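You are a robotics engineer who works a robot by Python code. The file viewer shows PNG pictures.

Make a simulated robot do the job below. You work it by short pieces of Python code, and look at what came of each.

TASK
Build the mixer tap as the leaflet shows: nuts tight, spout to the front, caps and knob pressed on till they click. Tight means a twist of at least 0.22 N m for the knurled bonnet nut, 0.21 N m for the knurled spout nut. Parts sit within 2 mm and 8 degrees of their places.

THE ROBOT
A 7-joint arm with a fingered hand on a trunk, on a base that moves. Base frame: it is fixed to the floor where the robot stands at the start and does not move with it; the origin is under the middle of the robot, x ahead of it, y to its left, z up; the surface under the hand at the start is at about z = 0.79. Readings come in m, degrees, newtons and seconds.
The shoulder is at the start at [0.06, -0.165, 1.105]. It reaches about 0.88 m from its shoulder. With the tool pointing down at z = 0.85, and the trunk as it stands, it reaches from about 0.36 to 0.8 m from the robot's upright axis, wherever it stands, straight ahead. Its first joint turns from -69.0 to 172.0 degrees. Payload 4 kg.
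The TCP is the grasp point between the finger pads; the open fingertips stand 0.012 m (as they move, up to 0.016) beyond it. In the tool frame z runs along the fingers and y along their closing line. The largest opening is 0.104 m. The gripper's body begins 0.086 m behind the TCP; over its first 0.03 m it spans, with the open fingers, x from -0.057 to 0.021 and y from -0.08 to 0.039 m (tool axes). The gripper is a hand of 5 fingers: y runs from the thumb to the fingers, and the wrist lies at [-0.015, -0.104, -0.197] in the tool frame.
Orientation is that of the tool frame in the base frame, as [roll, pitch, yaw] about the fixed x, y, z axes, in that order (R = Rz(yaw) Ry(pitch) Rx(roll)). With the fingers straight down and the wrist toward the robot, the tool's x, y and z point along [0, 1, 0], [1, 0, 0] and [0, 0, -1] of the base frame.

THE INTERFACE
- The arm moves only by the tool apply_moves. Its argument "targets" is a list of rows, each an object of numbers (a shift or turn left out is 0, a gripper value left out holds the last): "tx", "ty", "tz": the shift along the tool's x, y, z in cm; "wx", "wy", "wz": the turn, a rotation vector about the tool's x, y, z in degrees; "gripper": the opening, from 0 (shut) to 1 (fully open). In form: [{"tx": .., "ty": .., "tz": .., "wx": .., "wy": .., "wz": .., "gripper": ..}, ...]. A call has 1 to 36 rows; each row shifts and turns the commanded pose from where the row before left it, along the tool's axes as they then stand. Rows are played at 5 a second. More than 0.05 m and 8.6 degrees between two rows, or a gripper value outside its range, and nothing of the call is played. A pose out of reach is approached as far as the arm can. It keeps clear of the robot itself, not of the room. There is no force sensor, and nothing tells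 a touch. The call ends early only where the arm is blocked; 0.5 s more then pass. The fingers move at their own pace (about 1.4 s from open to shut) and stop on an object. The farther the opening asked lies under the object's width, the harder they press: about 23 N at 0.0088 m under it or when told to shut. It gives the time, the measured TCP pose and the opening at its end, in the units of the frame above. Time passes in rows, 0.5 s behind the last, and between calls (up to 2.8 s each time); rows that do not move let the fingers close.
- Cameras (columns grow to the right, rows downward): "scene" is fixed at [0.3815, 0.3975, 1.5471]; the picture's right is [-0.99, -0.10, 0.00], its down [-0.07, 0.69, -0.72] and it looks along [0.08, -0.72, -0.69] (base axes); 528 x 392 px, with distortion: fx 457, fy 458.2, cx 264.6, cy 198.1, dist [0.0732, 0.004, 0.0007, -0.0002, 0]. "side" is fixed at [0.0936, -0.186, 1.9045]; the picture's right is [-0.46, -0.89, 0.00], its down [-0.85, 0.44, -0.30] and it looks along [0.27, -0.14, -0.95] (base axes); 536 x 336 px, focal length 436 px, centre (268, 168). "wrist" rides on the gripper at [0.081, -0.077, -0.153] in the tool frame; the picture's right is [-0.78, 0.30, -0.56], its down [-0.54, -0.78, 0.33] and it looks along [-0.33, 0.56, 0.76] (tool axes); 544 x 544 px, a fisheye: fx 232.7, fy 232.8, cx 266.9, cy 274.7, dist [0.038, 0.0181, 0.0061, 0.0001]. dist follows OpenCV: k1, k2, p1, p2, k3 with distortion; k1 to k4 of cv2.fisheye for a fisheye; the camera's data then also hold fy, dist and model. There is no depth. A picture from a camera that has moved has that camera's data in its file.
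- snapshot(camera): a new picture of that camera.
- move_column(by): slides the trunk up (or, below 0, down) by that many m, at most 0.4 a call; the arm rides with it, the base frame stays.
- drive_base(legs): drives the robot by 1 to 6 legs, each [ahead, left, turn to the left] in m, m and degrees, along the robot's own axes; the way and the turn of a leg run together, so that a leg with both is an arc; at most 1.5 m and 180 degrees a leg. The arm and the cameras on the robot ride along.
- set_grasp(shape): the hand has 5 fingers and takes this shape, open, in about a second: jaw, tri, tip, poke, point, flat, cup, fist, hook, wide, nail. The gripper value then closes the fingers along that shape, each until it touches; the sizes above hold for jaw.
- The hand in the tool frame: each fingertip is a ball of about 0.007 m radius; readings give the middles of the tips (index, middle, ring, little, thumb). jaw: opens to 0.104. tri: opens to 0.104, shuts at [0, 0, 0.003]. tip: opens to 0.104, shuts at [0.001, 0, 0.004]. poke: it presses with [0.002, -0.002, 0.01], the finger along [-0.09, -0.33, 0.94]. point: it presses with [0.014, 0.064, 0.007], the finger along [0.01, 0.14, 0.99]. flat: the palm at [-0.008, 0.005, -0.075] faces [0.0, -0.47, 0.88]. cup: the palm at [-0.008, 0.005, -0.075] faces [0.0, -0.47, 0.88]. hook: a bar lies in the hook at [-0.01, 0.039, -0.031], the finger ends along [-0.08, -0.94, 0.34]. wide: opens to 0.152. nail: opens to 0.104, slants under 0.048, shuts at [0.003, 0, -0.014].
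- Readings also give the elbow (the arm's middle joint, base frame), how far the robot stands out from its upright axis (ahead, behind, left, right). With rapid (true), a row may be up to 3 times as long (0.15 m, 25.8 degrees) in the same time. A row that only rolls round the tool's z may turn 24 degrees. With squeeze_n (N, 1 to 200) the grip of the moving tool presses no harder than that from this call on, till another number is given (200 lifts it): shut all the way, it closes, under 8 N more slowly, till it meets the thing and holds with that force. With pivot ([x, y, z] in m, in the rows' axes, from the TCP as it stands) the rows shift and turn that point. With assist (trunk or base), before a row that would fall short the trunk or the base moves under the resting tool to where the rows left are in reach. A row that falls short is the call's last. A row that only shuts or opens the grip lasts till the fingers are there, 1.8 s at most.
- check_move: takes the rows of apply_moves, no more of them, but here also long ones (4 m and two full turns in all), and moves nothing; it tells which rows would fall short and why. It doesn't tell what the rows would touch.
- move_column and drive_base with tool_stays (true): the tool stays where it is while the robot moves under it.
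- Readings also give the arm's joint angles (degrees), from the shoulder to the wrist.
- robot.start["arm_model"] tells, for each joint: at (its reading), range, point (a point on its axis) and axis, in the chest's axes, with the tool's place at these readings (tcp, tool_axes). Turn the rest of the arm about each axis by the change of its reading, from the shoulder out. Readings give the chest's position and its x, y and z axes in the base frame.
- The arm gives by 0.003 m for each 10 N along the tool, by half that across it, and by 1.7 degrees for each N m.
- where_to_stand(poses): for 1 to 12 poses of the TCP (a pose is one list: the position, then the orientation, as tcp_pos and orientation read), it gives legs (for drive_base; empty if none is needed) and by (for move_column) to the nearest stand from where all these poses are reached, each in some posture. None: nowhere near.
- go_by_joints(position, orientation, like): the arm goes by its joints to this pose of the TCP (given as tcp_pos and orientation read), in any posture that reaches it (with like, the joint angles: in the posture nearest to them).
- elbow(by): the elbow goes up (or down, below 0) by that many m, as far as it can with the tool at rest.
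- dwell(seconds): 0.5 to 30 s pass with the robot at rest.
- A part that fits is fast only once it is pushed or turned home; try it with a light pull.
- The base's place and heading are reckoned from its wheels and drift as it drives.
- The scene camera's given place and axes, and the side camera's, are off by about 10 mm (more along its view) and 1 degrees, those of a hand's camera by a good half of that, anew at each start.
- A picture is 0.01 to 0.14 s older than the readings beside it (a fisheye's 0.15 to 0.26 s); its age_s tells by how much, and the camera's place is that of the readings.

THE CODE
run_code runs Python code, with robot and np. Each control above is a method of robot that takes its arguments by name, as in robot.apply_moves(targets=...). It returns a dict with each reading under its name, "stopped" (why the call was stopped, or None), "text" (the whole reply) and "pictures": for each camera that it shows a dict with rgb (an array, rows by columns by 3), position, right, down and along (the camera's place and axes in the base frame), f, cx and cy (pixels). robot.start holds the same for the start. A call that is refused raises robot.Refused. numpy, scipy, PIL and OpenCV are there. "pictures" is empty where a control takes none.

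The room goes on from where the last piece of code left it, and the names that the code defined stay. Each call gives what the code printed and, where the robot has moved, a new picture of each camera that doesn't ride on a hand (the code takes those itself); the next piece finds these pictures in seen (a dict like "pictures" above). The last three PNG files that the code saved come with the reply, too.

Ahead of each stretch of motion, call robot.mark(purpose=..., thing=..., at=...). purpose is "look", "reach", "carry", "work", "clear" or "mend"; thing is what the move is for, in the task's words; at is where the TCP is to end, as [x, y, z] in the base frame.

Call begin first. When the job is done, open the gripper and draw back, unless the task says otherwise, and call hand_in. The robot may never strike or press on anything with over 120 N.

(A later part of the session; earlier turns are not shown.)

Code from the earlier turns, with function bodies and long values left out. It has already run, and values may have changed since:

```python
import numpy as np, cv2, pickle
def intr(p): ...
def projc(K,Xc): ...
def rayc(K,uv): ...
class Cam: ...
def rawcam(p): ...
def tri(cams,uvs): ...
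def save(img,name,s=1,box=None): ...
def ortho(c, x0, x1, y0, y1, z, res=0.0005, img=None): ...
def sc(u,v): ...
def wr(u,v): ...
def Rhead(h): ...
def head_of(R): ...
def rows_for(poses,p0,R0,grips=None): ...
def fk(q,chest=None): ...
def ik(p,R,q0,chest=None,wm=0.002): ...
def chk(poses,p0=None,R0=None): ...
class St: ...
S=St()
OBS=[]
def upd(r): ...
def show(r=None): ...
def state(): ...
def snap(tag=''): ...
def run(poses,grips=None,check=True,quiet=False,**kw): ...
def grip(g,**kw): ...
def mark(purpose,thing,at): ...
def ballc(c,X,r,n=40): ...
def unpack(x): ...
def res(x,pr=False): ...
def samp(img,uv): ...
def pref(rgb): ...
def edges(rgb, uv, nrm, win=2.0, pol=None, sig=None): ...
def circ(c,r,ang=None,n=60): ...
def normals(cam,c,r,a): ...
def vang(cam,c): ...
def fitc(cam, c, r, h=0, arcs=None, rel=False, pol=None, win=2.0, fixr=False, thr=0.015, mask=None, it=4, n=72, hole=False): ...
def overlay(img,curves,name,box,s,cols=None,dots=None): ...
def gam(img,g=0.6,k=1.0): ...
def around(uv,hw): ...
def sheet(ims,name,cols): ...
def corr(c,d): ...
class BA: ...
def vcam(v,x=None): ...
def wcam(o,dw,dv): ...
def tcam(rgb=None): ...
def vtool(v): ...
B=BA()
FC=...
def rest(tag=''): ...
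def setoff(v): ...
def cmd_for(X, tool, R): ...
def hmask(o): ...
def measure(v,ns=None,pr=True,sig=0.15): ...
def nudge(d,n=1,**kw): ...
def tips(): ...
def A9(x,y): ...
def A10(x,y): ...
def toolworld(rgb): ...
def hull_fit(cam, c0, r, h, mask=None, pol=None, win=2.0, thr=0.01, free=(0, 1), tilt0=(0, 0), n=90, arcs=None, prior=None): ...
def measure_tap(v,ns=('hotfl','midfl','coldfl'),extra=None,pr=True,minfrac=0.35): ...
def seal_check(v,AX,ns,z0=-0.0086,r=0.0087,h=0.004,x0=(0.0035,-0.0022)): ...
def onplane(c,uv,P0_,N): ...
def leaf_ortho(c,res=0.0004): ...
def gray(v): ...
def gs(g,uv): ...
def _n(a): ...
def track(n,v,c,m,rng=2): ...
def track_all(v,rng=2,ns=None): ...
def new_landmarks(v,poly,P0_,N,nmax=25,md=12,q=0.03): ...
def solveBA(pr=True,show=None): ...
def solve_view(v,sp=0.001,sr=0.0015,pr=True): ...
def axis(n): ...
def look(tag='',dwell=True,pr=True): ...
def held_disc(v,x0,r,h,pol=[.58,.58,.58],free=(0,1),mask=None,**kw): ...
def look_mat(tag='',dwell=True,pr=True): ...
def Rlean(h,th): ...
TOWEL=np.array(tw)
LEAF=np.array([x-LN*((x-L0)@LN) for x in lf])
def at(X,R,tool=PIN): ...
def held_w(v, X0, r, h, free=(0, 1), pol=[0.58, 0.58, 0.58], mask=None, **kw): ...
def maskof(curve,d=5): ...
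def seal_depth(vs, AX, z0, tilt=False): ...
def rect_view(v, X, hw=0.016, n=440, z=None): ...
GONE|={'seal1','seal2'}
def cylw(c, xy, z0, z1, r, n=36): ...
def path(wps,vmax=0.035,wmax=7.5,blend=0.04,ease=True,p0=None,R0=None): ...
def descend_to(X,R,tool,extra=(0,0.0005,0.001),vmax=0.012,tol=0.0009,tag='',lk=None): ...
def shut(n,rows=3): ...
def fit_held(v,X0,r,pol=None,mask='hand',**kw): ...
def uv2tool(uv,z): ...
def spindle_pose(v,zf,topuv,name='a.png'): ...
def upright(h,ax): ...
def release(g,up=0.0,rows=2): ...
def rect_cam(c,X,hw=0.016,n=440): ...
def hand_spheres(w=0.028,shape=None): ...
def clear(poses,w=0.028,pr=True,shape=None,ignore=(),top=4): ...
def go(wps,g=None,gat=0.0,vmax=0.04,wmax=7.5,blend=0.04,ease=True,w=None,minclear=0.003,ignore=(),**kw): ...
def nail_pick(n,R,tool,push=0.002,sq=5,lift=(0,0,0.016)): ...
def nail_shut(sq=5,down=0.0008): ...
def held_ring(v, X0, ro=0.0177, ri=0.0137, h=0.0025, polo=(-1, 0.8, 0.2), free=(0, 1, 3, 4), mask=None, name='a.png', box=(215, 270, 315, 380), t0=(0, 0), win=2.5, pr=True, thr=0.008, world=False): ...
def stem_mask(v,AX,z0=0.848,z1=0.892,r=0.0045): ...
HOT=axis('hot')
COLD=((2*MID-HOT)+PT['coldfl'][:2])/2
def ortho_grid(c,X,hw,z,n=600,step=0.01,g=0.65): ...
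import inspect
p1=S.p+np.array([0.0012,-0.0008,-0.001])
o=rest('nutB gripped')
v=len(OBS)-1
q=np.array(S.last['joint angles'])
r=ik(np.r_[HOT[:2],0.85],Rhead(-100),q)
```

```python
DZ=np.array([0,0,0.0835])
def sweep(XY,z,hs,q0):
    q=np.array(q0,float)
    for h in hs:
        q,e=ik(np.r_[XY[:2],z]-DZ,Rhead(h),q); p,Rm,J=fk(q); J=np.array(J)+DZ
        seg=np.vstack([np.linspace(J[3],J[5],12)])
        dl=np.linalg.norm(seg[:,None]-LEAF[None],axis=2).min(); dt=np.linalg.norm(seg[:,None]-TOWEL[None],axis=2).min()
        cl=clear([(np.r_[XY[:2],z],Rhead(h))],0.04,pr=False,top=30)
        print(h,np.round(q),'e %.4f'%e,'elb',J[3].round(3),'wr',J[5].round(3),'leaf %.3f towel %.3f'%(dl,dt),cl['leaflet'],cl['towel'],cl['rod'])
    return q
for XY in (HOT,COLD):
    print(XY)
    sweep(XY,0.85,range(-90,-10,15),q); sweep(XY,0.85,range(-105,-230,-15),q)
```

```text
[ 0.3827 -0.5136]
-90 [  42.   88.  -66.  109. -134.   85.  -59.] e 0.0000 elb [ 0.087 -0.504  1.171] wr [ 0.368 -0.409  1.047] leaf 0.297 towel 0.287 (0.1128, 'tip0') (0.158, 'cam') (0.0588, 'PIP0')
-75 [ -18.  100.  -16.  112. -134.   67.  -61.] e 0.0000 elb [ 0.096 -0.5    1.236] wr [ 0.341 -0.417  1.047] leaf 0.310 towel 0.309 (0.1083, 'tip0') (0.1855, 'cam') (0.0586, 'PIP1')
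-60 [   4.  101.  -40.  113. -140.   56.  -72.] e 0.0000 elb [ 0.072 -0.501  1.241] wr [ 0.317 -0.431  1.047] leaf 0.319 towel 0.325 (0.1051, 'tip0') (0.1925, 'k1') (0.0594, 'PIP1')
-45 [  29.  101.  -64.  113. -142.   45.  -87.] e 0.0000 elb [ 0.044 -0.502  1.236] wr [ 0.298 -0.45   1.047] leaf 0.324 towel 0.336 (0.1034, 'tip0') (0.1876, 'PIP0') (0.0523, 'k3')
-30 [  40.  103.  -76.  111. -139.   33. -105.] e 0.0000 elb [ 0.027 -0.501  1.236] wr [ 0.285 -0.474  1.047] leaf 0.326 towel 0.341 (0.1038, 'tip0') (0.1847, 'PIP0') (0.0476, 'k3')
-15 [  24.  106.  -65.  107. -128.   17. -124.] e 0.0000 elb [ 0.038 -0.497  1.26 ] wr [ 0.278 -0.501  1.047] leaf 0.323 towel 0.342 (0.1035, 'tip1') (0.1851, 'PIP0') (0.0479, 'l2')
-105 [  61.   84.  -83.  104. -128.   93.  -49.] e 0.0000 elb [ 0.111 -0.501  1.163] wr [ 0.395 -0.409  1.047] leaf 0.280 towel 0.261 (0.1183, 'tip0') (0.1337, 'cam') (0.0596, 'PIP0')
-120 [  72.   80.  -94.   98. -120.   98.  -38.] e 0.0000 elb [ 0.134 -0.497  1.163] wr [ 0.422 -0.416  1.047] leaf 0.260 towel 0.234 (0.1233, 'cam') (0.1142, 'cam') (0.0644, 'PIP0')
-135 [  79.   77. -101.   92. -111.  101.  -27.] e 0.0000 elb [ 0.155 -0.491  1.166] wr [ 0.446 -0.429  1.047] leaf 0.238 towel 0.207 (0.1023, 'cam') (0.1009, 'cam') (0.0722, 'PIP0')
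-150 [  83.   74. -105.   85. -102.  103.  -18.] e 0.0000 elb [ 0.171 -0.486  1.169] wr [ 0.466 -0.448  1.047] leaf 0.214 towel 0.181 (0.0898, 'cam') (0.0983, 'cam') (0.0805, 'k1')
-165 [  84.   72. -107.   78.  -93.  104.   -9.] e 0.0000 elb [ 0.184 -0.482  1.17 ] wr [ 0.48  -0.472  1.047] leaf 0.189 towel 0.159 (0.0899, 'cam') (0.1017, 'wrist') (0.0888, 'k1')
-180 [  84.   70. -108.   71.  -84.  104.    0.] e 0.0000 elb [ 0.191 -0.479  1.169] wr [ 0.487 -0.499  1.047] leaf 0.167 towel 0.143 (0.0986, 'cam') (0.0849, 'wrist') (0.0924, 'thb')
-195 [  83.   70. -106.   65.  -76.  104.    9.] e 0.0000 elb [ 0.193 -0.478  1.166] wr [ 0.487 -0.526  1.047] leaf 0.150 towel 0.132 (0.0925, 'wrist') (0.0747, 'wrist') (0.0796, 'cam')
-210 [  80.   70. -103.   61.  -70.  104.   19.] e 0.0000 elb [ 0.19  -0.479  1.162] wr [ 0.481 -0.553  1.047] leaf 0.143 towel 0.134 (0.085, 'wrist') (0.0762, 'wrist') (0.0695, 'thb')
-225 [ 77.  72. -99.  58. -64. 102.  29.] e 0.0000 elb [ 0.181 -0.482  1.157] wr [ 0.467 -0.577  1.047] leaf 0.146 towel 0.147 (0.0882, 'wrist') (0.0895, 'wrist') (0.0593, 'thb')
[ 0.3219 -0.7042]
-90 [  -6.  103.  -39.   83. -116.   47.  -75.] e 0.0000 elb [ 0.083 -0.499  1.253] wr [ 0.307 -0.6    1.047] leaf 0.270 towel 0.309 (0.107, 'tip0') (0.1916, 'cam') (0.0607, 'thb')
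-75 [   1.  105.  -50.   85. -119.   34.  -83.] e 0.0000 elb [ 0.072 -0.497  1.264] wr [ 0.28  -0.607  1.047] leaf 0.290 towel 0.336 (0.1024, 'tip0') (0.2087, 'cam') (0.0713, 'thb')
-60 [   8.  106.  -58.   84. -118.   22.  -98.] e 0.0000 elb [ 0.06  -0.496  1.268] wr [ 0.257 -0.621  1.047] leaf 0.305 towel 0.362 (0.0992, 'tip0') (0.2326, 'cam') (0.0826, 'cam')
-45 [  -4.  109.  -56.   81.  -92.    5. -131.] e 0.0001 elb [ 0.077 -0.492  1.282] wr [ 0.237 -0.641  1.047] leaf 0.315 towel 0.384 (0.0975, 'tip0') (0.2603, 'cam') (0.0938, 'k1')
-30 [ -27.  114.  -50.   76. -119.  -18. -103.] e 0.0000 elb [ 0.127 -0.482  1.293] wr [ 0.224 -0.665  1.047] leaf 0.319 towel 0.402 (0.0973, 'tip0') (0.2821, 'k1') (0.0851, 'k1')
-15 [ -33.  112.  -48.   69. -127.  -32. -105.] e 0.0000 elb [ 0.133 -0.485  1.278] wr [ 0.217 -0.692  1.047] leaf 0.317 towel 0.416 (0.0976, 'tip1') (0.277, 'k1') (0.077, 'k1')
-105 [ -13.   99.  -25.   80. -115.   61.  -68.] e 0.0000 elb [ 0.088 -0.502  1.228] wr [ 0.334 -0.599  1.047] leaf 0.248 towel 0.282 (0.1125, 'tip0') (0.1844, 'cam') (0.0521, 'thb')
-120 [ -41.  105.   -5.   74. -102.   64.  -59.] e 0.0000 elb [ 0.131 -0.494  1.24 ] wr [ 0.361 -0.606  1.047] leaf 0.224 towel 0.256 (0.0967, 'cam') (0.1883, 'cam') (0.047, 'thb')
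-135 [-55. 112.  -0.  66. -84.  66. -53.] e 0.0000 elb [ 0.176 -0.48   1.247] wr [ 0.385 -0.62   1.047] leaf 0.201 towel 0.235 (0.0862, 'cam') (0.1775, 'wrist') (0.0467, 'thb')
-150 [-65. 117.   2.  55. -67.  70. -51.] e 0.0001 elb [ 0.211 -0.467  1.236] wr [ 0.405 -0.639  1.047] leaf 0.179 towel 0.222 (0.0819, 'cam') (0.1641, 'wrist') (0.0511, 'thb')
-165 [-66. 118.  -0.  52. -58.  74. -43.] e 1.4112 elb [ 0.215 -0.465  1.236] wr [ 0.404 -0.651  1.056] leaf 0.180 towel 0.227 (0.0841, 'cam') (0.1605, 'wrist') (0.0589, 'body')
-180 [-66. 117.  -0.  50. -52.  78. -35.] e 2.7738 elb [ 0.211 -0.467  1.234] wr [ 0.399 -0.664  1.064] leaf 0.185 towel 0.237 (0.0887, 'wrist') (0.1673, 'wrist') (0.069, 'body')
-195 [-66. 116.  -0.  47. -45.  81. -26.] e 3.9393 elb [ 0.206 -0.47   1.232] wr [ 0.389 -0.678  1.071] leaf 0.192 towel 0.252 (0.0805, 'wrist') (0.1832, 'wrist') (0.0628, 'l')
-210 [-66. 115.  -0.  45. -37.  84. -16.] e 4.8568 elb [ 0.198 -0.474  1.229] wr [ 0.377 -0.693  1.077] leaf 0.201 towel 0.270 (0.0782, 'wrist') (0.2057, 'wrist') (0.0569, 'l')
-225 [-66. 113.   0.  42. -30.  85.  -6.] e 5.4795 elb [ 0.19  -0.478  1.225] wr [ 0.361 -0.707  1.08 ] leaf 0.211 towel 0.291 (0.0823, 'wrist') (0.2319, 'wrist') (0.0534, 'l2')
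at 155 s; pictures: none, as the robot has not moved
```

```python
NT=np.array([0,0.0005,-0.002])
R=Rhead(-50)
tgt=np.r_[HOT[:2],0.9135]-np.array([-0.002,0.001,0.001])
mark('carry','bonnet nut',np.r_[HOT[:2],0.853])
p0=S.p.copy()
go([(p0+[0,0,0.03],S.R,0.025),(np.r_[(p0[:2]*0.55+tgt[:2]*0.45),0.918],Rhead(-72)),(tgt+[0,0.008,0.003],R),(tgt,R,0.015)],vmax=0.04)
v=look('nutB hover hot'); print(S.off*1000, OBS[v]['tips'][[0,1,4]]*1000,S.last['joint angles'])
save(gam(vcam(v).rgb),'w.png',4,box=(180,230,380,430)); save(gam(vcam(v).rgb),'w2.png',2)
```

```text
t 157.0 tcp [ 0.3836 -0.5118  0.915 ] head -50.0 err mm [-1.1  2.8  2.5] deg [ 0.08  0.06 -0.  ] w 0.0281 stop None
obs 65 nutB hover hot
view 65 n 50 med 0.04 true-read [-0.13 -1.4   0.31] [-0.04 -0.05 -0.03] true-cmd [-1.29  1.5   2.71] {}
[-1.2851  1.5036  2.7051] [[  7.9  21.6   4.3]
 [ -9.   20.1   3.6]
 [ -0.6 -22.2   2.2]] [89.9, 104.1, -102.7, 118.4, -132.9, 66.2, -103.6]
at 158 s; pictures: scene, side, w.png, w2.png
```

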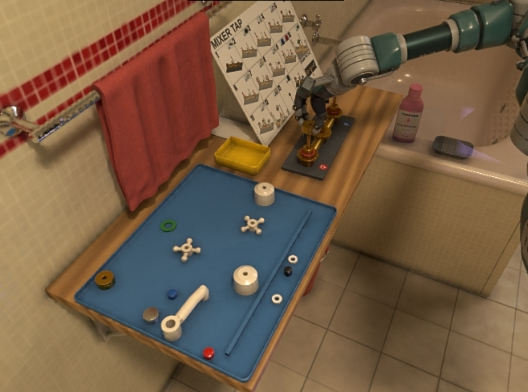

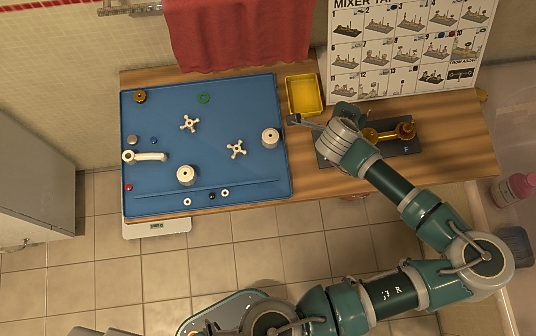

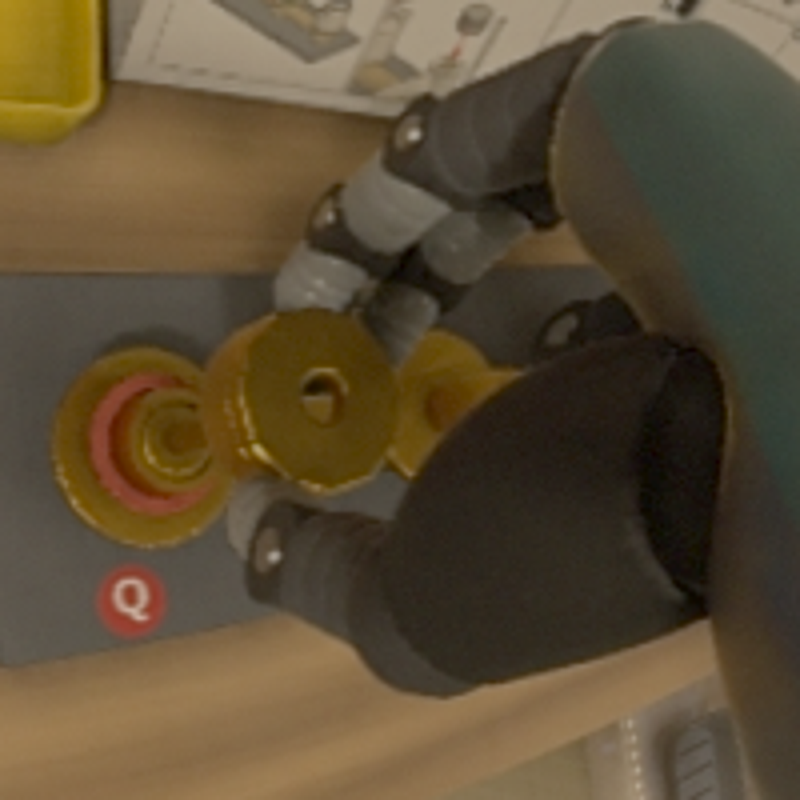

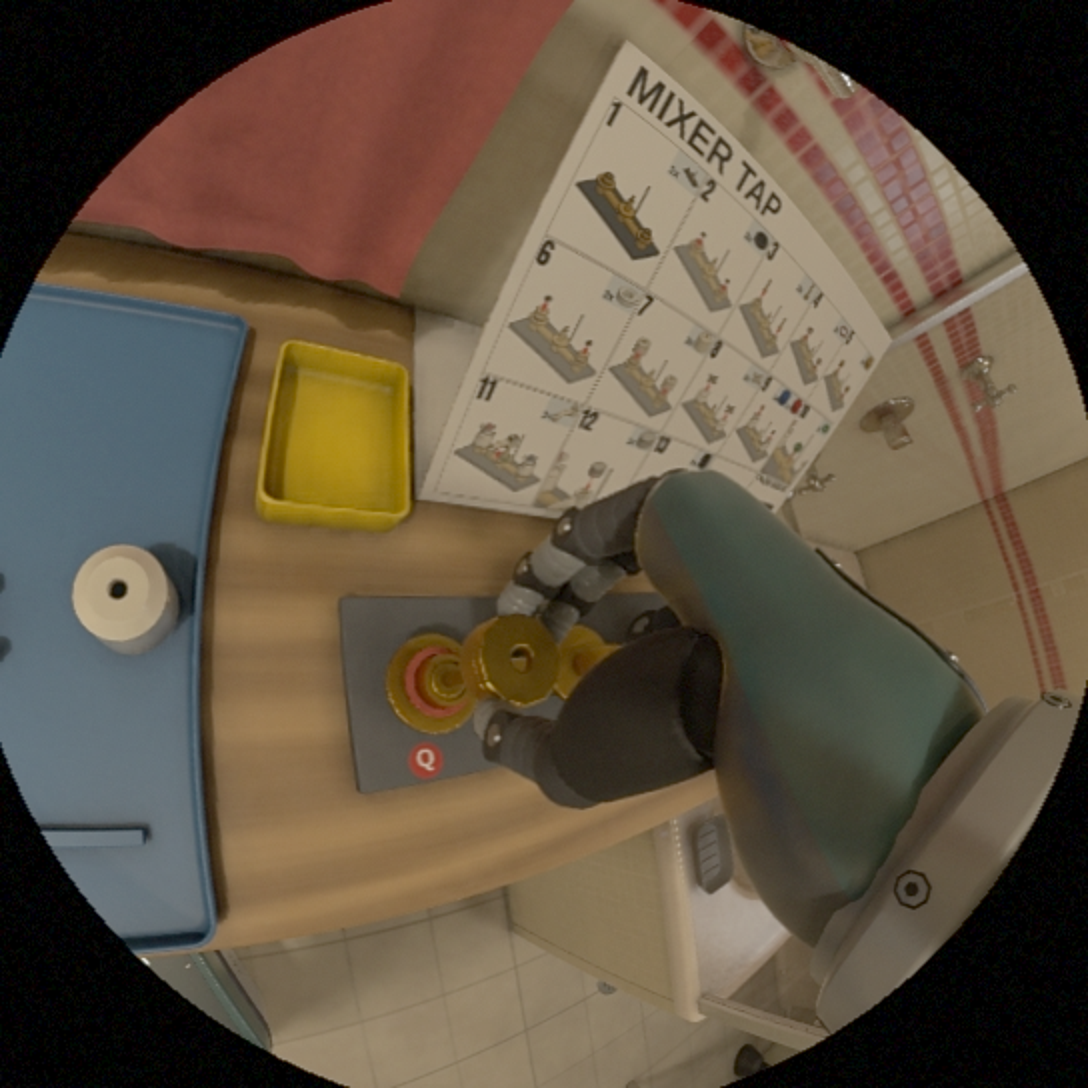

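```python
v=64
ns=[n for n in FC if n not in('hotfl','midfl','coldfl','hot','cold','nutB')]
measure(v,ns,pr=False); track_all(v,3); solve_view(v,pr=False); B.M[v]={}; measure(v,ns,pr=False); track_all(v,1); solve_view(v)
p,Rv=vtool(64); print('top z in tool',(p[2]-0.8103)*1000)
v=65; setoff(65)
def ortho_tool(v,z,hw=0.024,n=720,c0=(0,0)):
    c=tcam(vcam(v).rgb)
    xs=c0[0]+np.linspace(hw,-hw,n); ys=c0[1]+np.linspace(hw,-hw,n)
    Xg=np.stack(np.meshgrid(xs,ys),-1).reshape(-1,2); m=c.proj(np.c_[Xg,np.full(len(Xg),z)]).astype(np.float32)
    im=cv2.remap(c.rgb,m[:,0].reshape(n,n),m[:,1].reshape(n,n),cv2.INTER_CUBIC)
    f=lambda P:(np.c_[(c0[0]+hw-P[:,0]),(c0[1]+hw-P[:,1])]/(2*hw)*(n-1))
    return im,f
ims=[]
for vv in (64,65):
    im,f=ortho_tool(vv,-0.003,n=600); im=np.ascontiguousarray(gam(im,0.6,1.3))
    for r_ in (0.0043,0.0165):
        for q_ in f(circ(np.array([0,0,0.]),r_,n=36)): cv2.circle(im,tuple(np.round(q_).astype(int)),1,(0,255,255),-1)
    ims.append(im)
save(np.hstack(ims),'a.png')
```

```text
view 64 n 58 med 0.05 true-read [-0.27 -0.89  0.44] [-0.01  0.    0.06] true-cmd [-2.1   0.96  0.48] {'wash2': [0.0, -0.1], 'shroud2': [0.0, -0.0], 'cross2': [-0.1, 0.1]}
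top z in tool -2.8617721413836117
at 158 s; pictures: a.png
```

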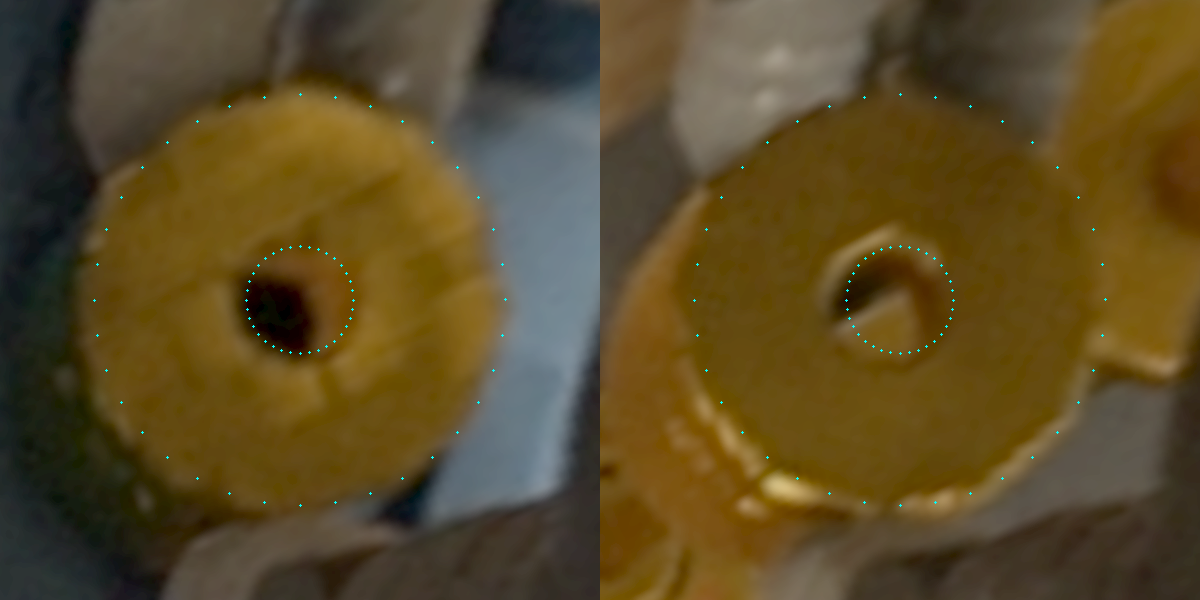

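```python
print([(i,OBS[i]['tag']) for i in range(48,len(OBS))])
def stemview(v,AX,hw=0.028,n=400,zc=0.869):
    vc=rect_view(v,np.r_[AX[:2],zc],hw,n); im=np.ascontiguousarray(gam(vc.rgb,0.65,1.1))
    d=np.r_[AX[:2],zc]-vc.p; r=np.cross(d,[0,0,1.]); r/=np.linalg.norm(r)
    for s_ in(-1,1):
        for z in np.linspace(0.852,0.890,12):
            cv2.circle(im,tuple(np.round(vc.proj(np.r_[AX[:2],z][None]+s_*0.0037*r)[0]).astype(int)),1,(0,255,255),-1)
    cv2.circle(im,tuple(np.round(vc.proj(np.r_[AX[:2],0.890][None])[0]).astype(int)),2,(255,0,0),-1)
    cv2.putText(im,'%d az%.0f el%.0f'%(v,vc.az,vc.ang),(4,14),0,0.5,(255,255,255),1)
    return im
vs=[v for v in range(53,65) if v in B.M and len(B.M[v])>10]
print(vs)
ims=[stemview(v,HOT,n=300) for v in vs]
while len(ims)%4: ims.append(np.zeros_like(ims[0]))
save(np.vstack([np.hstack(ims[i:i+4]) for i in range(0,len(ims),4)]),'a.png')
```

```text
[(48, 'above ring2'), (49, 'ring2 touch'), (50, 'ring2 lifted'), (51, 'ring over cold boss'), (52, 'ring on boss'), (53, 'ring on step'), (54, 'cold ring placed'), (55, 'above ring1'), (56, 'ring1 touch'), (57, 'ring1 lifted'), (58, 'ring over hot boss'), (59, 'ring on hot boss'), (60, 'ring on hot boss 2'), (61, 'hot ring placed'), (62, 'above nutB'), (63, 'nutB low'), (64, 'nutB gripped'), (65, 'nutB hover hot')]
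[53, 54, 58, 59, 60, 61, 62, 63, 64]
at 158 s; pictures: a.png
```

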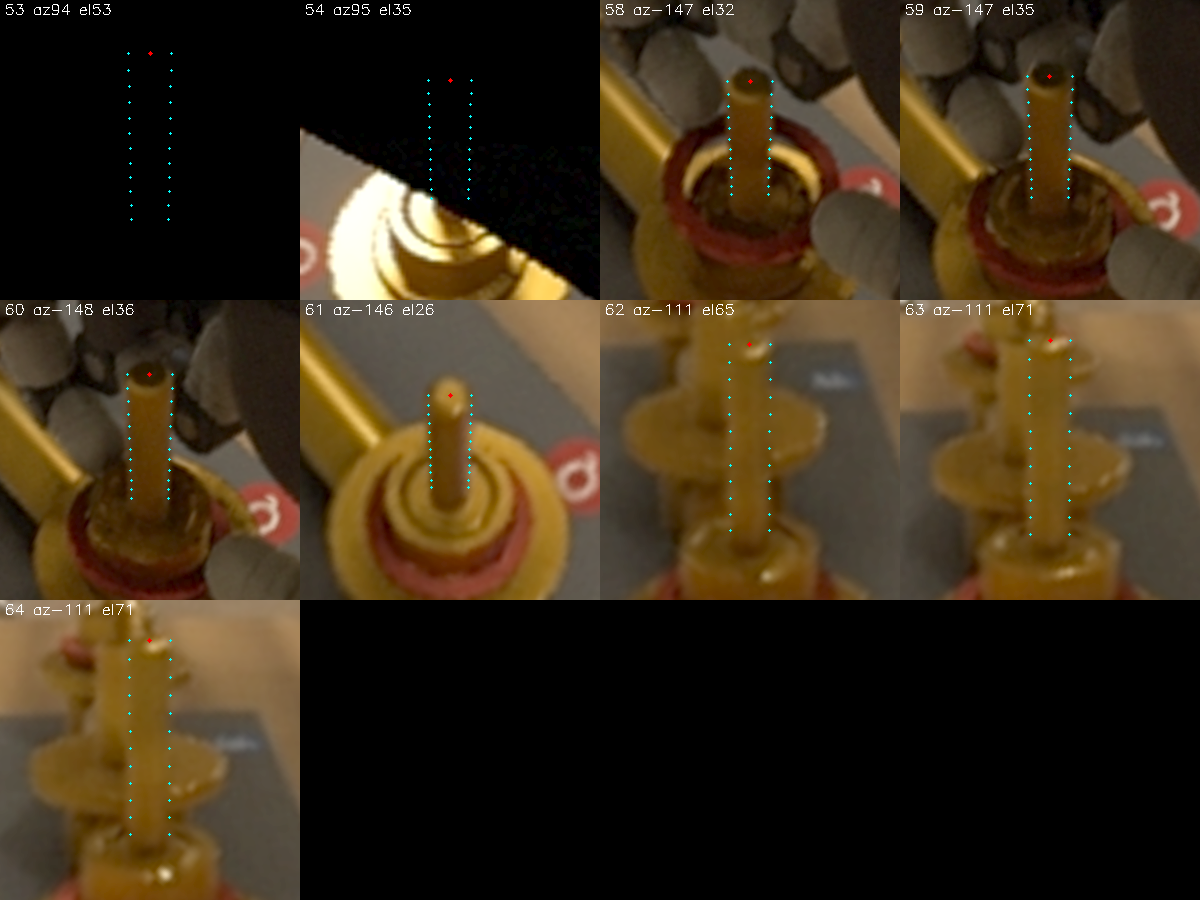

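```python
NT=np.array([0.0011,0.0,-0.003])
def err(v,X,tool):
    p,Rv=vtool(v); return (np.asarray(X)-(p+Rv@tool))*1000
print('now',err(65,np.r_[HOT[:2],0.8965],NT))
t=at(np.r_[HOT[:2],0.897],R,NT); print(t-S.p)
go([(t,R)],vmax=0.012,ignore=('hotsp',))
v=look('nutB over stem'); print(err(v,np.r_[HOT[:2],0.897],NT),S.off*1000)
im,f=ortho_tool(v,-0.003,n=600); im=np.ascontiguousarray(gam(im,0.6,1.3))
for r_ in (0.0047,0.0167):
    for q_ in f(circ(NT,r_,n=36)): cv2.circle(im,tuple(np.round(q_).astype(int)),1,(0,255,255),-1)
save(np.hstack([im,stemview(v,HOT,n=600,zc=0.88)]),'a.png')
```

```text
now [ -1.5634  -1.2027 -21.7053]
[-0.0016 -0.0012 -0.0212]
t 158.8 tcp [ 0.3798 -0.5152  0.8925] head -50.1 err mm [-3.3  0.6  1.2] deg [ 0.15  0.13 -0.1 ] w 0.0278 stop None
obs 66 nutB over stem
view 66 n 53 med 0.05 true-read [ 1.06 -0.05 -0.64] [-0.03 -0.06 -0.04] true-cmd [-2.43  0.56  0.67] {}
[1.1473 0.9449 2.0378] [-2.4321  0.5592  0.6671]
at 159 s; pictures: scene, side, a.png
```

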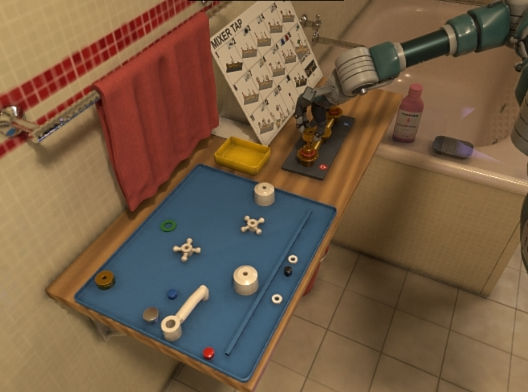

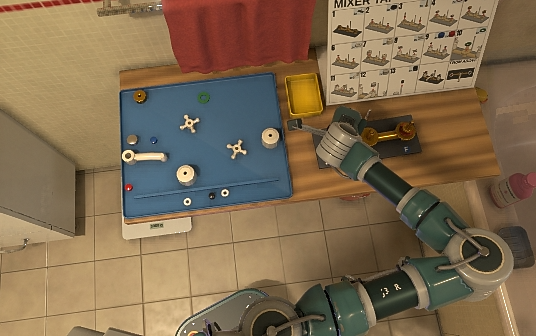

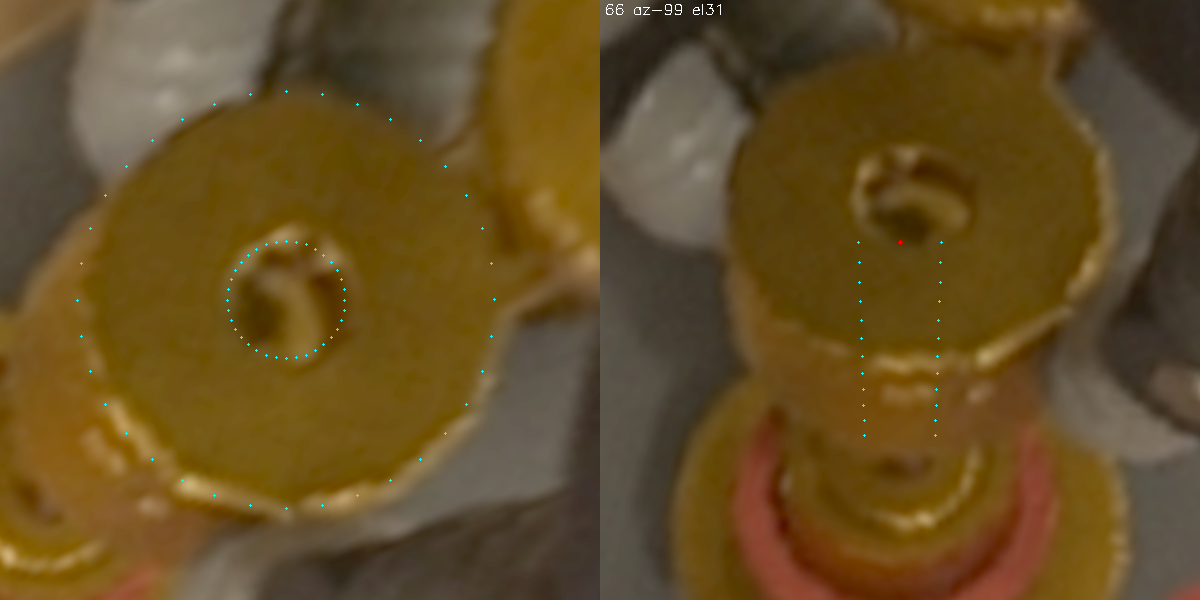

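```python
NT=np.array([0.0006,0.0,-0.003])
nudge([1.5,1.2,0])
v=look('nutB over stem 2'); print(err(v,np.r_[HOT[:2],0.897],NT),S.off*1000)
def nutpics(v,AX,NT,zc=0.88,name='a.png'):
    im,f=ortho_tool(v,NT[2],n=600); im=np.ascontiguousarray(gam(im,0.6,1.3))
    for r_ in (0.0047,0.0167):
        for q_ in f(circ(NT,r_,n=36)): cv2.circle(im,tuple(np.round(q_).astype(int)),1,(0,255,255),-1)
    save(np.hstack([im,stemview(v,AX,n=600,zc=zc)]),name)
nutpics(v,HOT,NT)
```

```text
t 159.9 tcp [ 0.3809 -0.5147  0.892 ] head -50.1 err mm [-3.7 -0.1  0.7] deg [ 0.15  0.13 -0.1 ] w 0.0278 stop None
obs 67 nutB over stem 2
view 67 n 53 med 0.04 true-read [0.63 1.11 0.18] [-0.02 -0.05 -0.06] true-cmd [-2.96  1.12  0.89] {}
[ 0.5562 -0.4936  1.8149] [-2.9575  1.1187  0.8903]
at 160 s; pictures: scene, side, a.png
```

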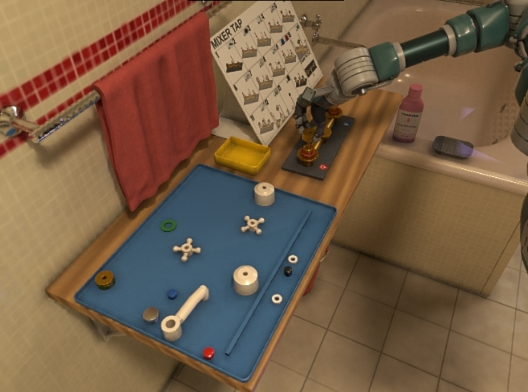

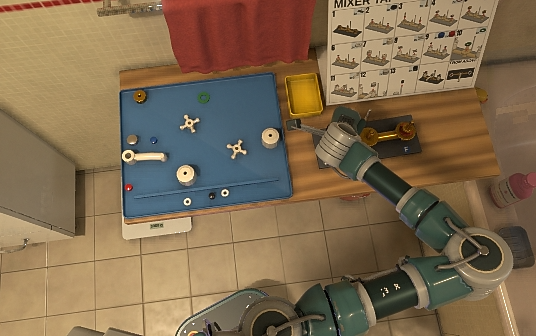

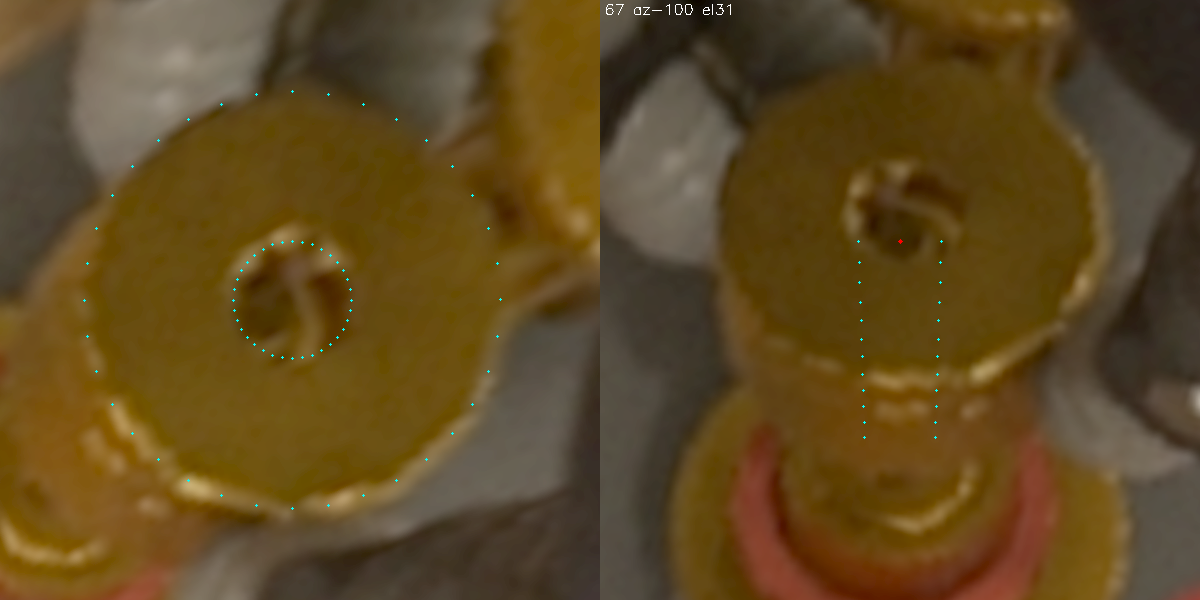

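```python
nudge([0.5,-0.2,-4],2); nudge([0,0,-10],2)
v=look('nutB on stem'); print(err(v,np.r_[HOT[:2],0.881],NT),S.off*1000)
nutpics(v,HOT,NT,zc=0.875)
```

```text
t 161.2 tcp [ 0.3813 -0.5138  0.887 ] head -50.1 err mm [-3.8  1.  -0.3] deg [ 0.15  0.13 -0.1 ] w 0.0278 stop None
t 161.9 tcp [ 0.3824 -0.5129  0.8778] head -50.1 err mm [-2.7  1.9  0.5] deg [ 0.15  0.13 -0.1 ] w 0.0278 stop None
obs 68 nutB on stem
view 68 n 56 med 0.05 true-read [ 0.07 -0.4   0.25] [-0.04 -0.05 -0.05] true-cmd [-2.72  1.41  0.85] {}
[-0.1785 -0.5841 -0.1494] [-2.7226  1.4082  0.8546]
at 162 s; pictures: scene, side, a.png
```

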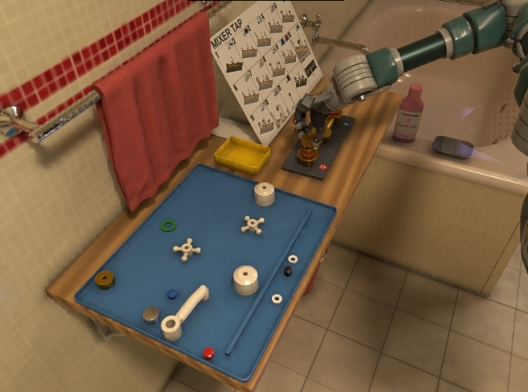

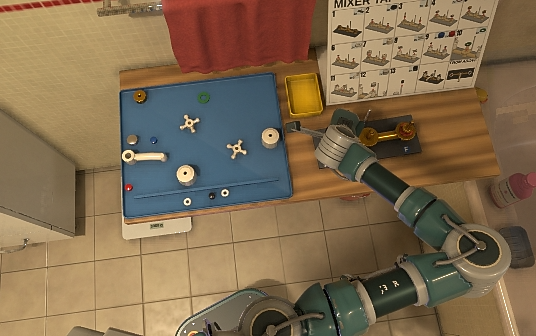

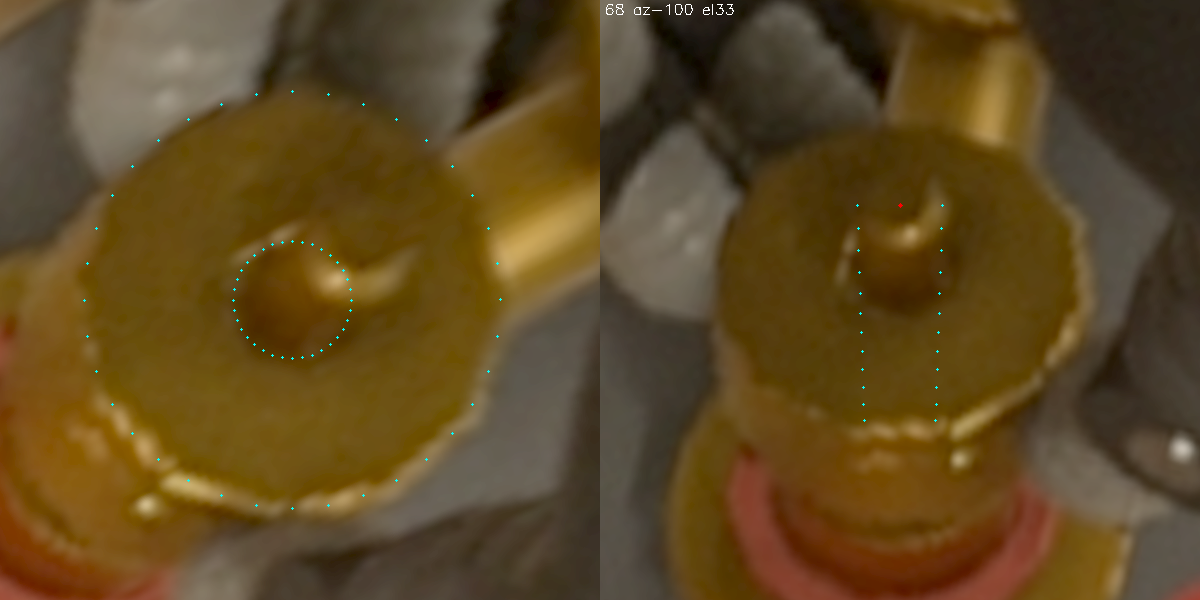

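```python
t=S.p+np.array([-0.1,-0.5,-21])*1e-3
go([(t+[0,0,0.006],R,0.01),(t,R,0.004)],ignore=('hotsp','hotfl'))
v=look('nutB on boss'); print(err(v,np.r_[HOT[:2],0.860],NT),S.off*1000,OBS[v]['tips'][[0,1,4]]*1000)
nutpics(v,HOT,NT,zc=0.862)
```

```text
t 163.8 tcp [ 0.3825 -0.5154  0.8571] head -50.1 err mm [-2.5 -0.1  0.8] deg [ 0.15  0.13 -0.1 ] w 0.0277 stop None
obs 69 nutB on boss
view 69 n 60 med 0.04 true-read [-0.12  0.69 -0.27] [ 0.   -0.03 -0.12] true-cmd [-2.61  0.59  0.54] {}
[-0.1866  0.7288  0.1686] [-2.6122  0.5933  0.5365] [[  7.9  21.6   4.3]
 [ -9.7  18.9   4.1]
 [  0.  -23.6   3.2]]
at 164 s; pictures: scene, side, a.png
```

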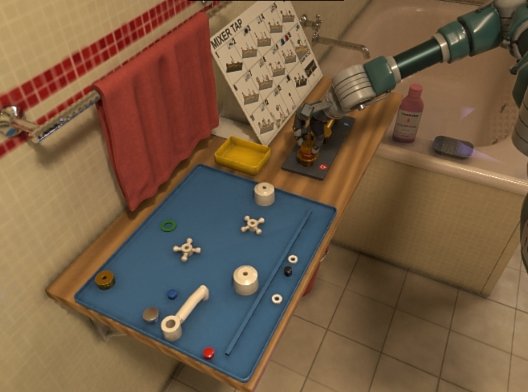

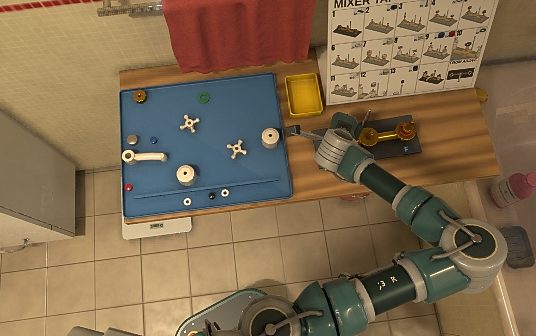

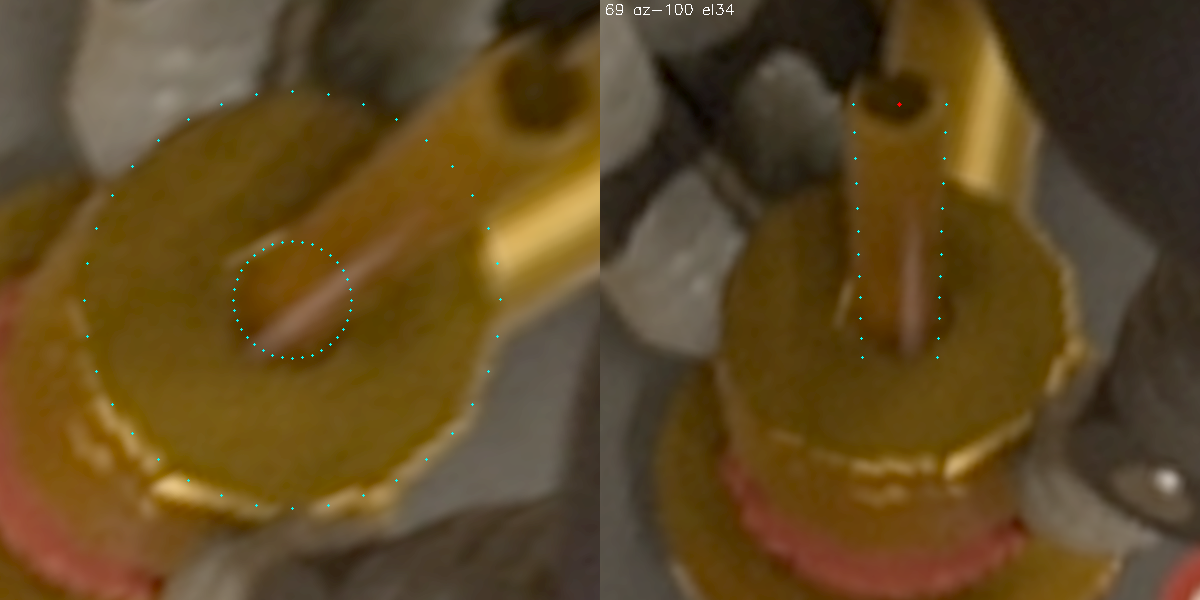

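```python
nudge([0,0.3,-6],3)
v=look('nutB on thread'); print(err(v,np.r_[HOT[:2],0.854],NT),S.off*1000,OBS[v]['tips'][[0,1,4]]*1000)
nutpics(v,HOT,NT,zc=0.858)
```

```text
t 165.1 tcp [ 0.3835 -0.5155  0.856 ] head -50.0 err mm [-1.5 -0.5  5.7] deg [-0.17 -0.27 -0.  ] w 0.0279 stop None
obs 70 nutB on thread
view 70 n 60 med 0.05 true-read [-1.09  0.79 -0.6 ] [ 0.09  0.09 -0.16] true-cmd [-2.58  0.29  5.11] {}
[-0.2037  0.726  -4.4045] [-2.5794  0.2909  5.1079] [[  8.3  20.5   3.8]
 [ -8.5  19.5   3.8]
 [  0.1 -22.3   3.2]]
at 166 s; pictures: scene, side, a.png
```

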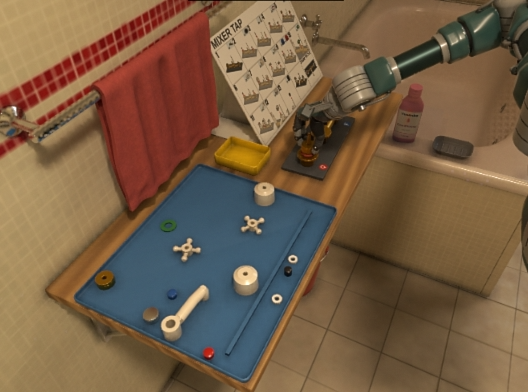

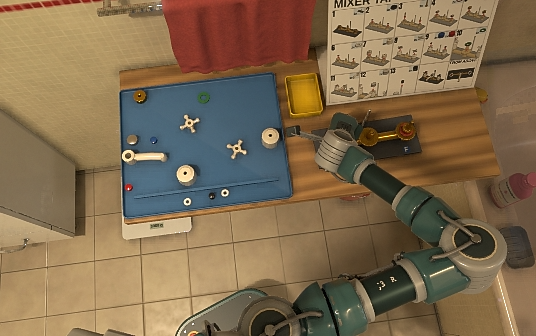

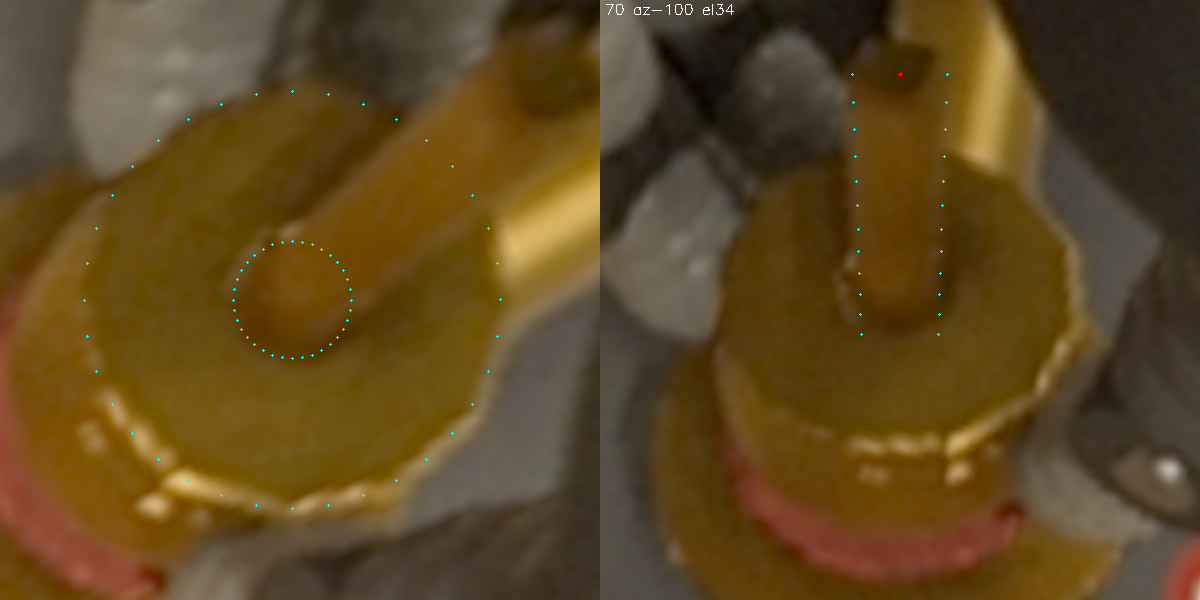

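```python
OFF0=np.array([-0.0026,0.0006,0.0006])
def turn(AX,h0,h1,z0,z1,tool,off=None,wmax=8.4,**kw):
    off=OFF0 if off is None else off
    tot=abs(h1-h0)/wmax; n=1
    while True:
        v_=np.minimum(1,np.minimum((np.arange(n)+1)/2.0,(n-np.arange(n))/2.0))
        if v_.sum()>=tot-1e-6: break
        n+=1
    ts=np.cumsum(v_)/v_.sum(); ps=[]
    for t_ in ts:
        Rh=Rhead(h0+(h1-h0)*t_); o_=off(h0+(h1-h0)*t_) if callable(off) else off
        ps.append((np.r_[AX[:2],z0+(z1-z0)*t_]-Rh@tool-o_,Rh))
    return ps
print(S.p)
ps=turn(HOT,-50,-180,0.8565,0.8555,NT); print(len(ps),ps[0][0],ps[-1][0])
print(clear(ps,0.03,ignore=('hotsp','hotfl'),pr=False)); print(chk(ps,S.p,S.R))
```

```text
[ 0.385  -0.515   0.8503]
17 [ 0.3848 -0.5146  0.8529] [ 0.3853 -0.5136  0.8519]
{'spig': (0.0396, 'l2'), 'midfl': (0.0469, 'tip1'), 'rod': (0.0572, 'k3'), 'tray': (0.0627, 'tipT')}
every row is in reach
at 166 s; pictures: scene, side
```

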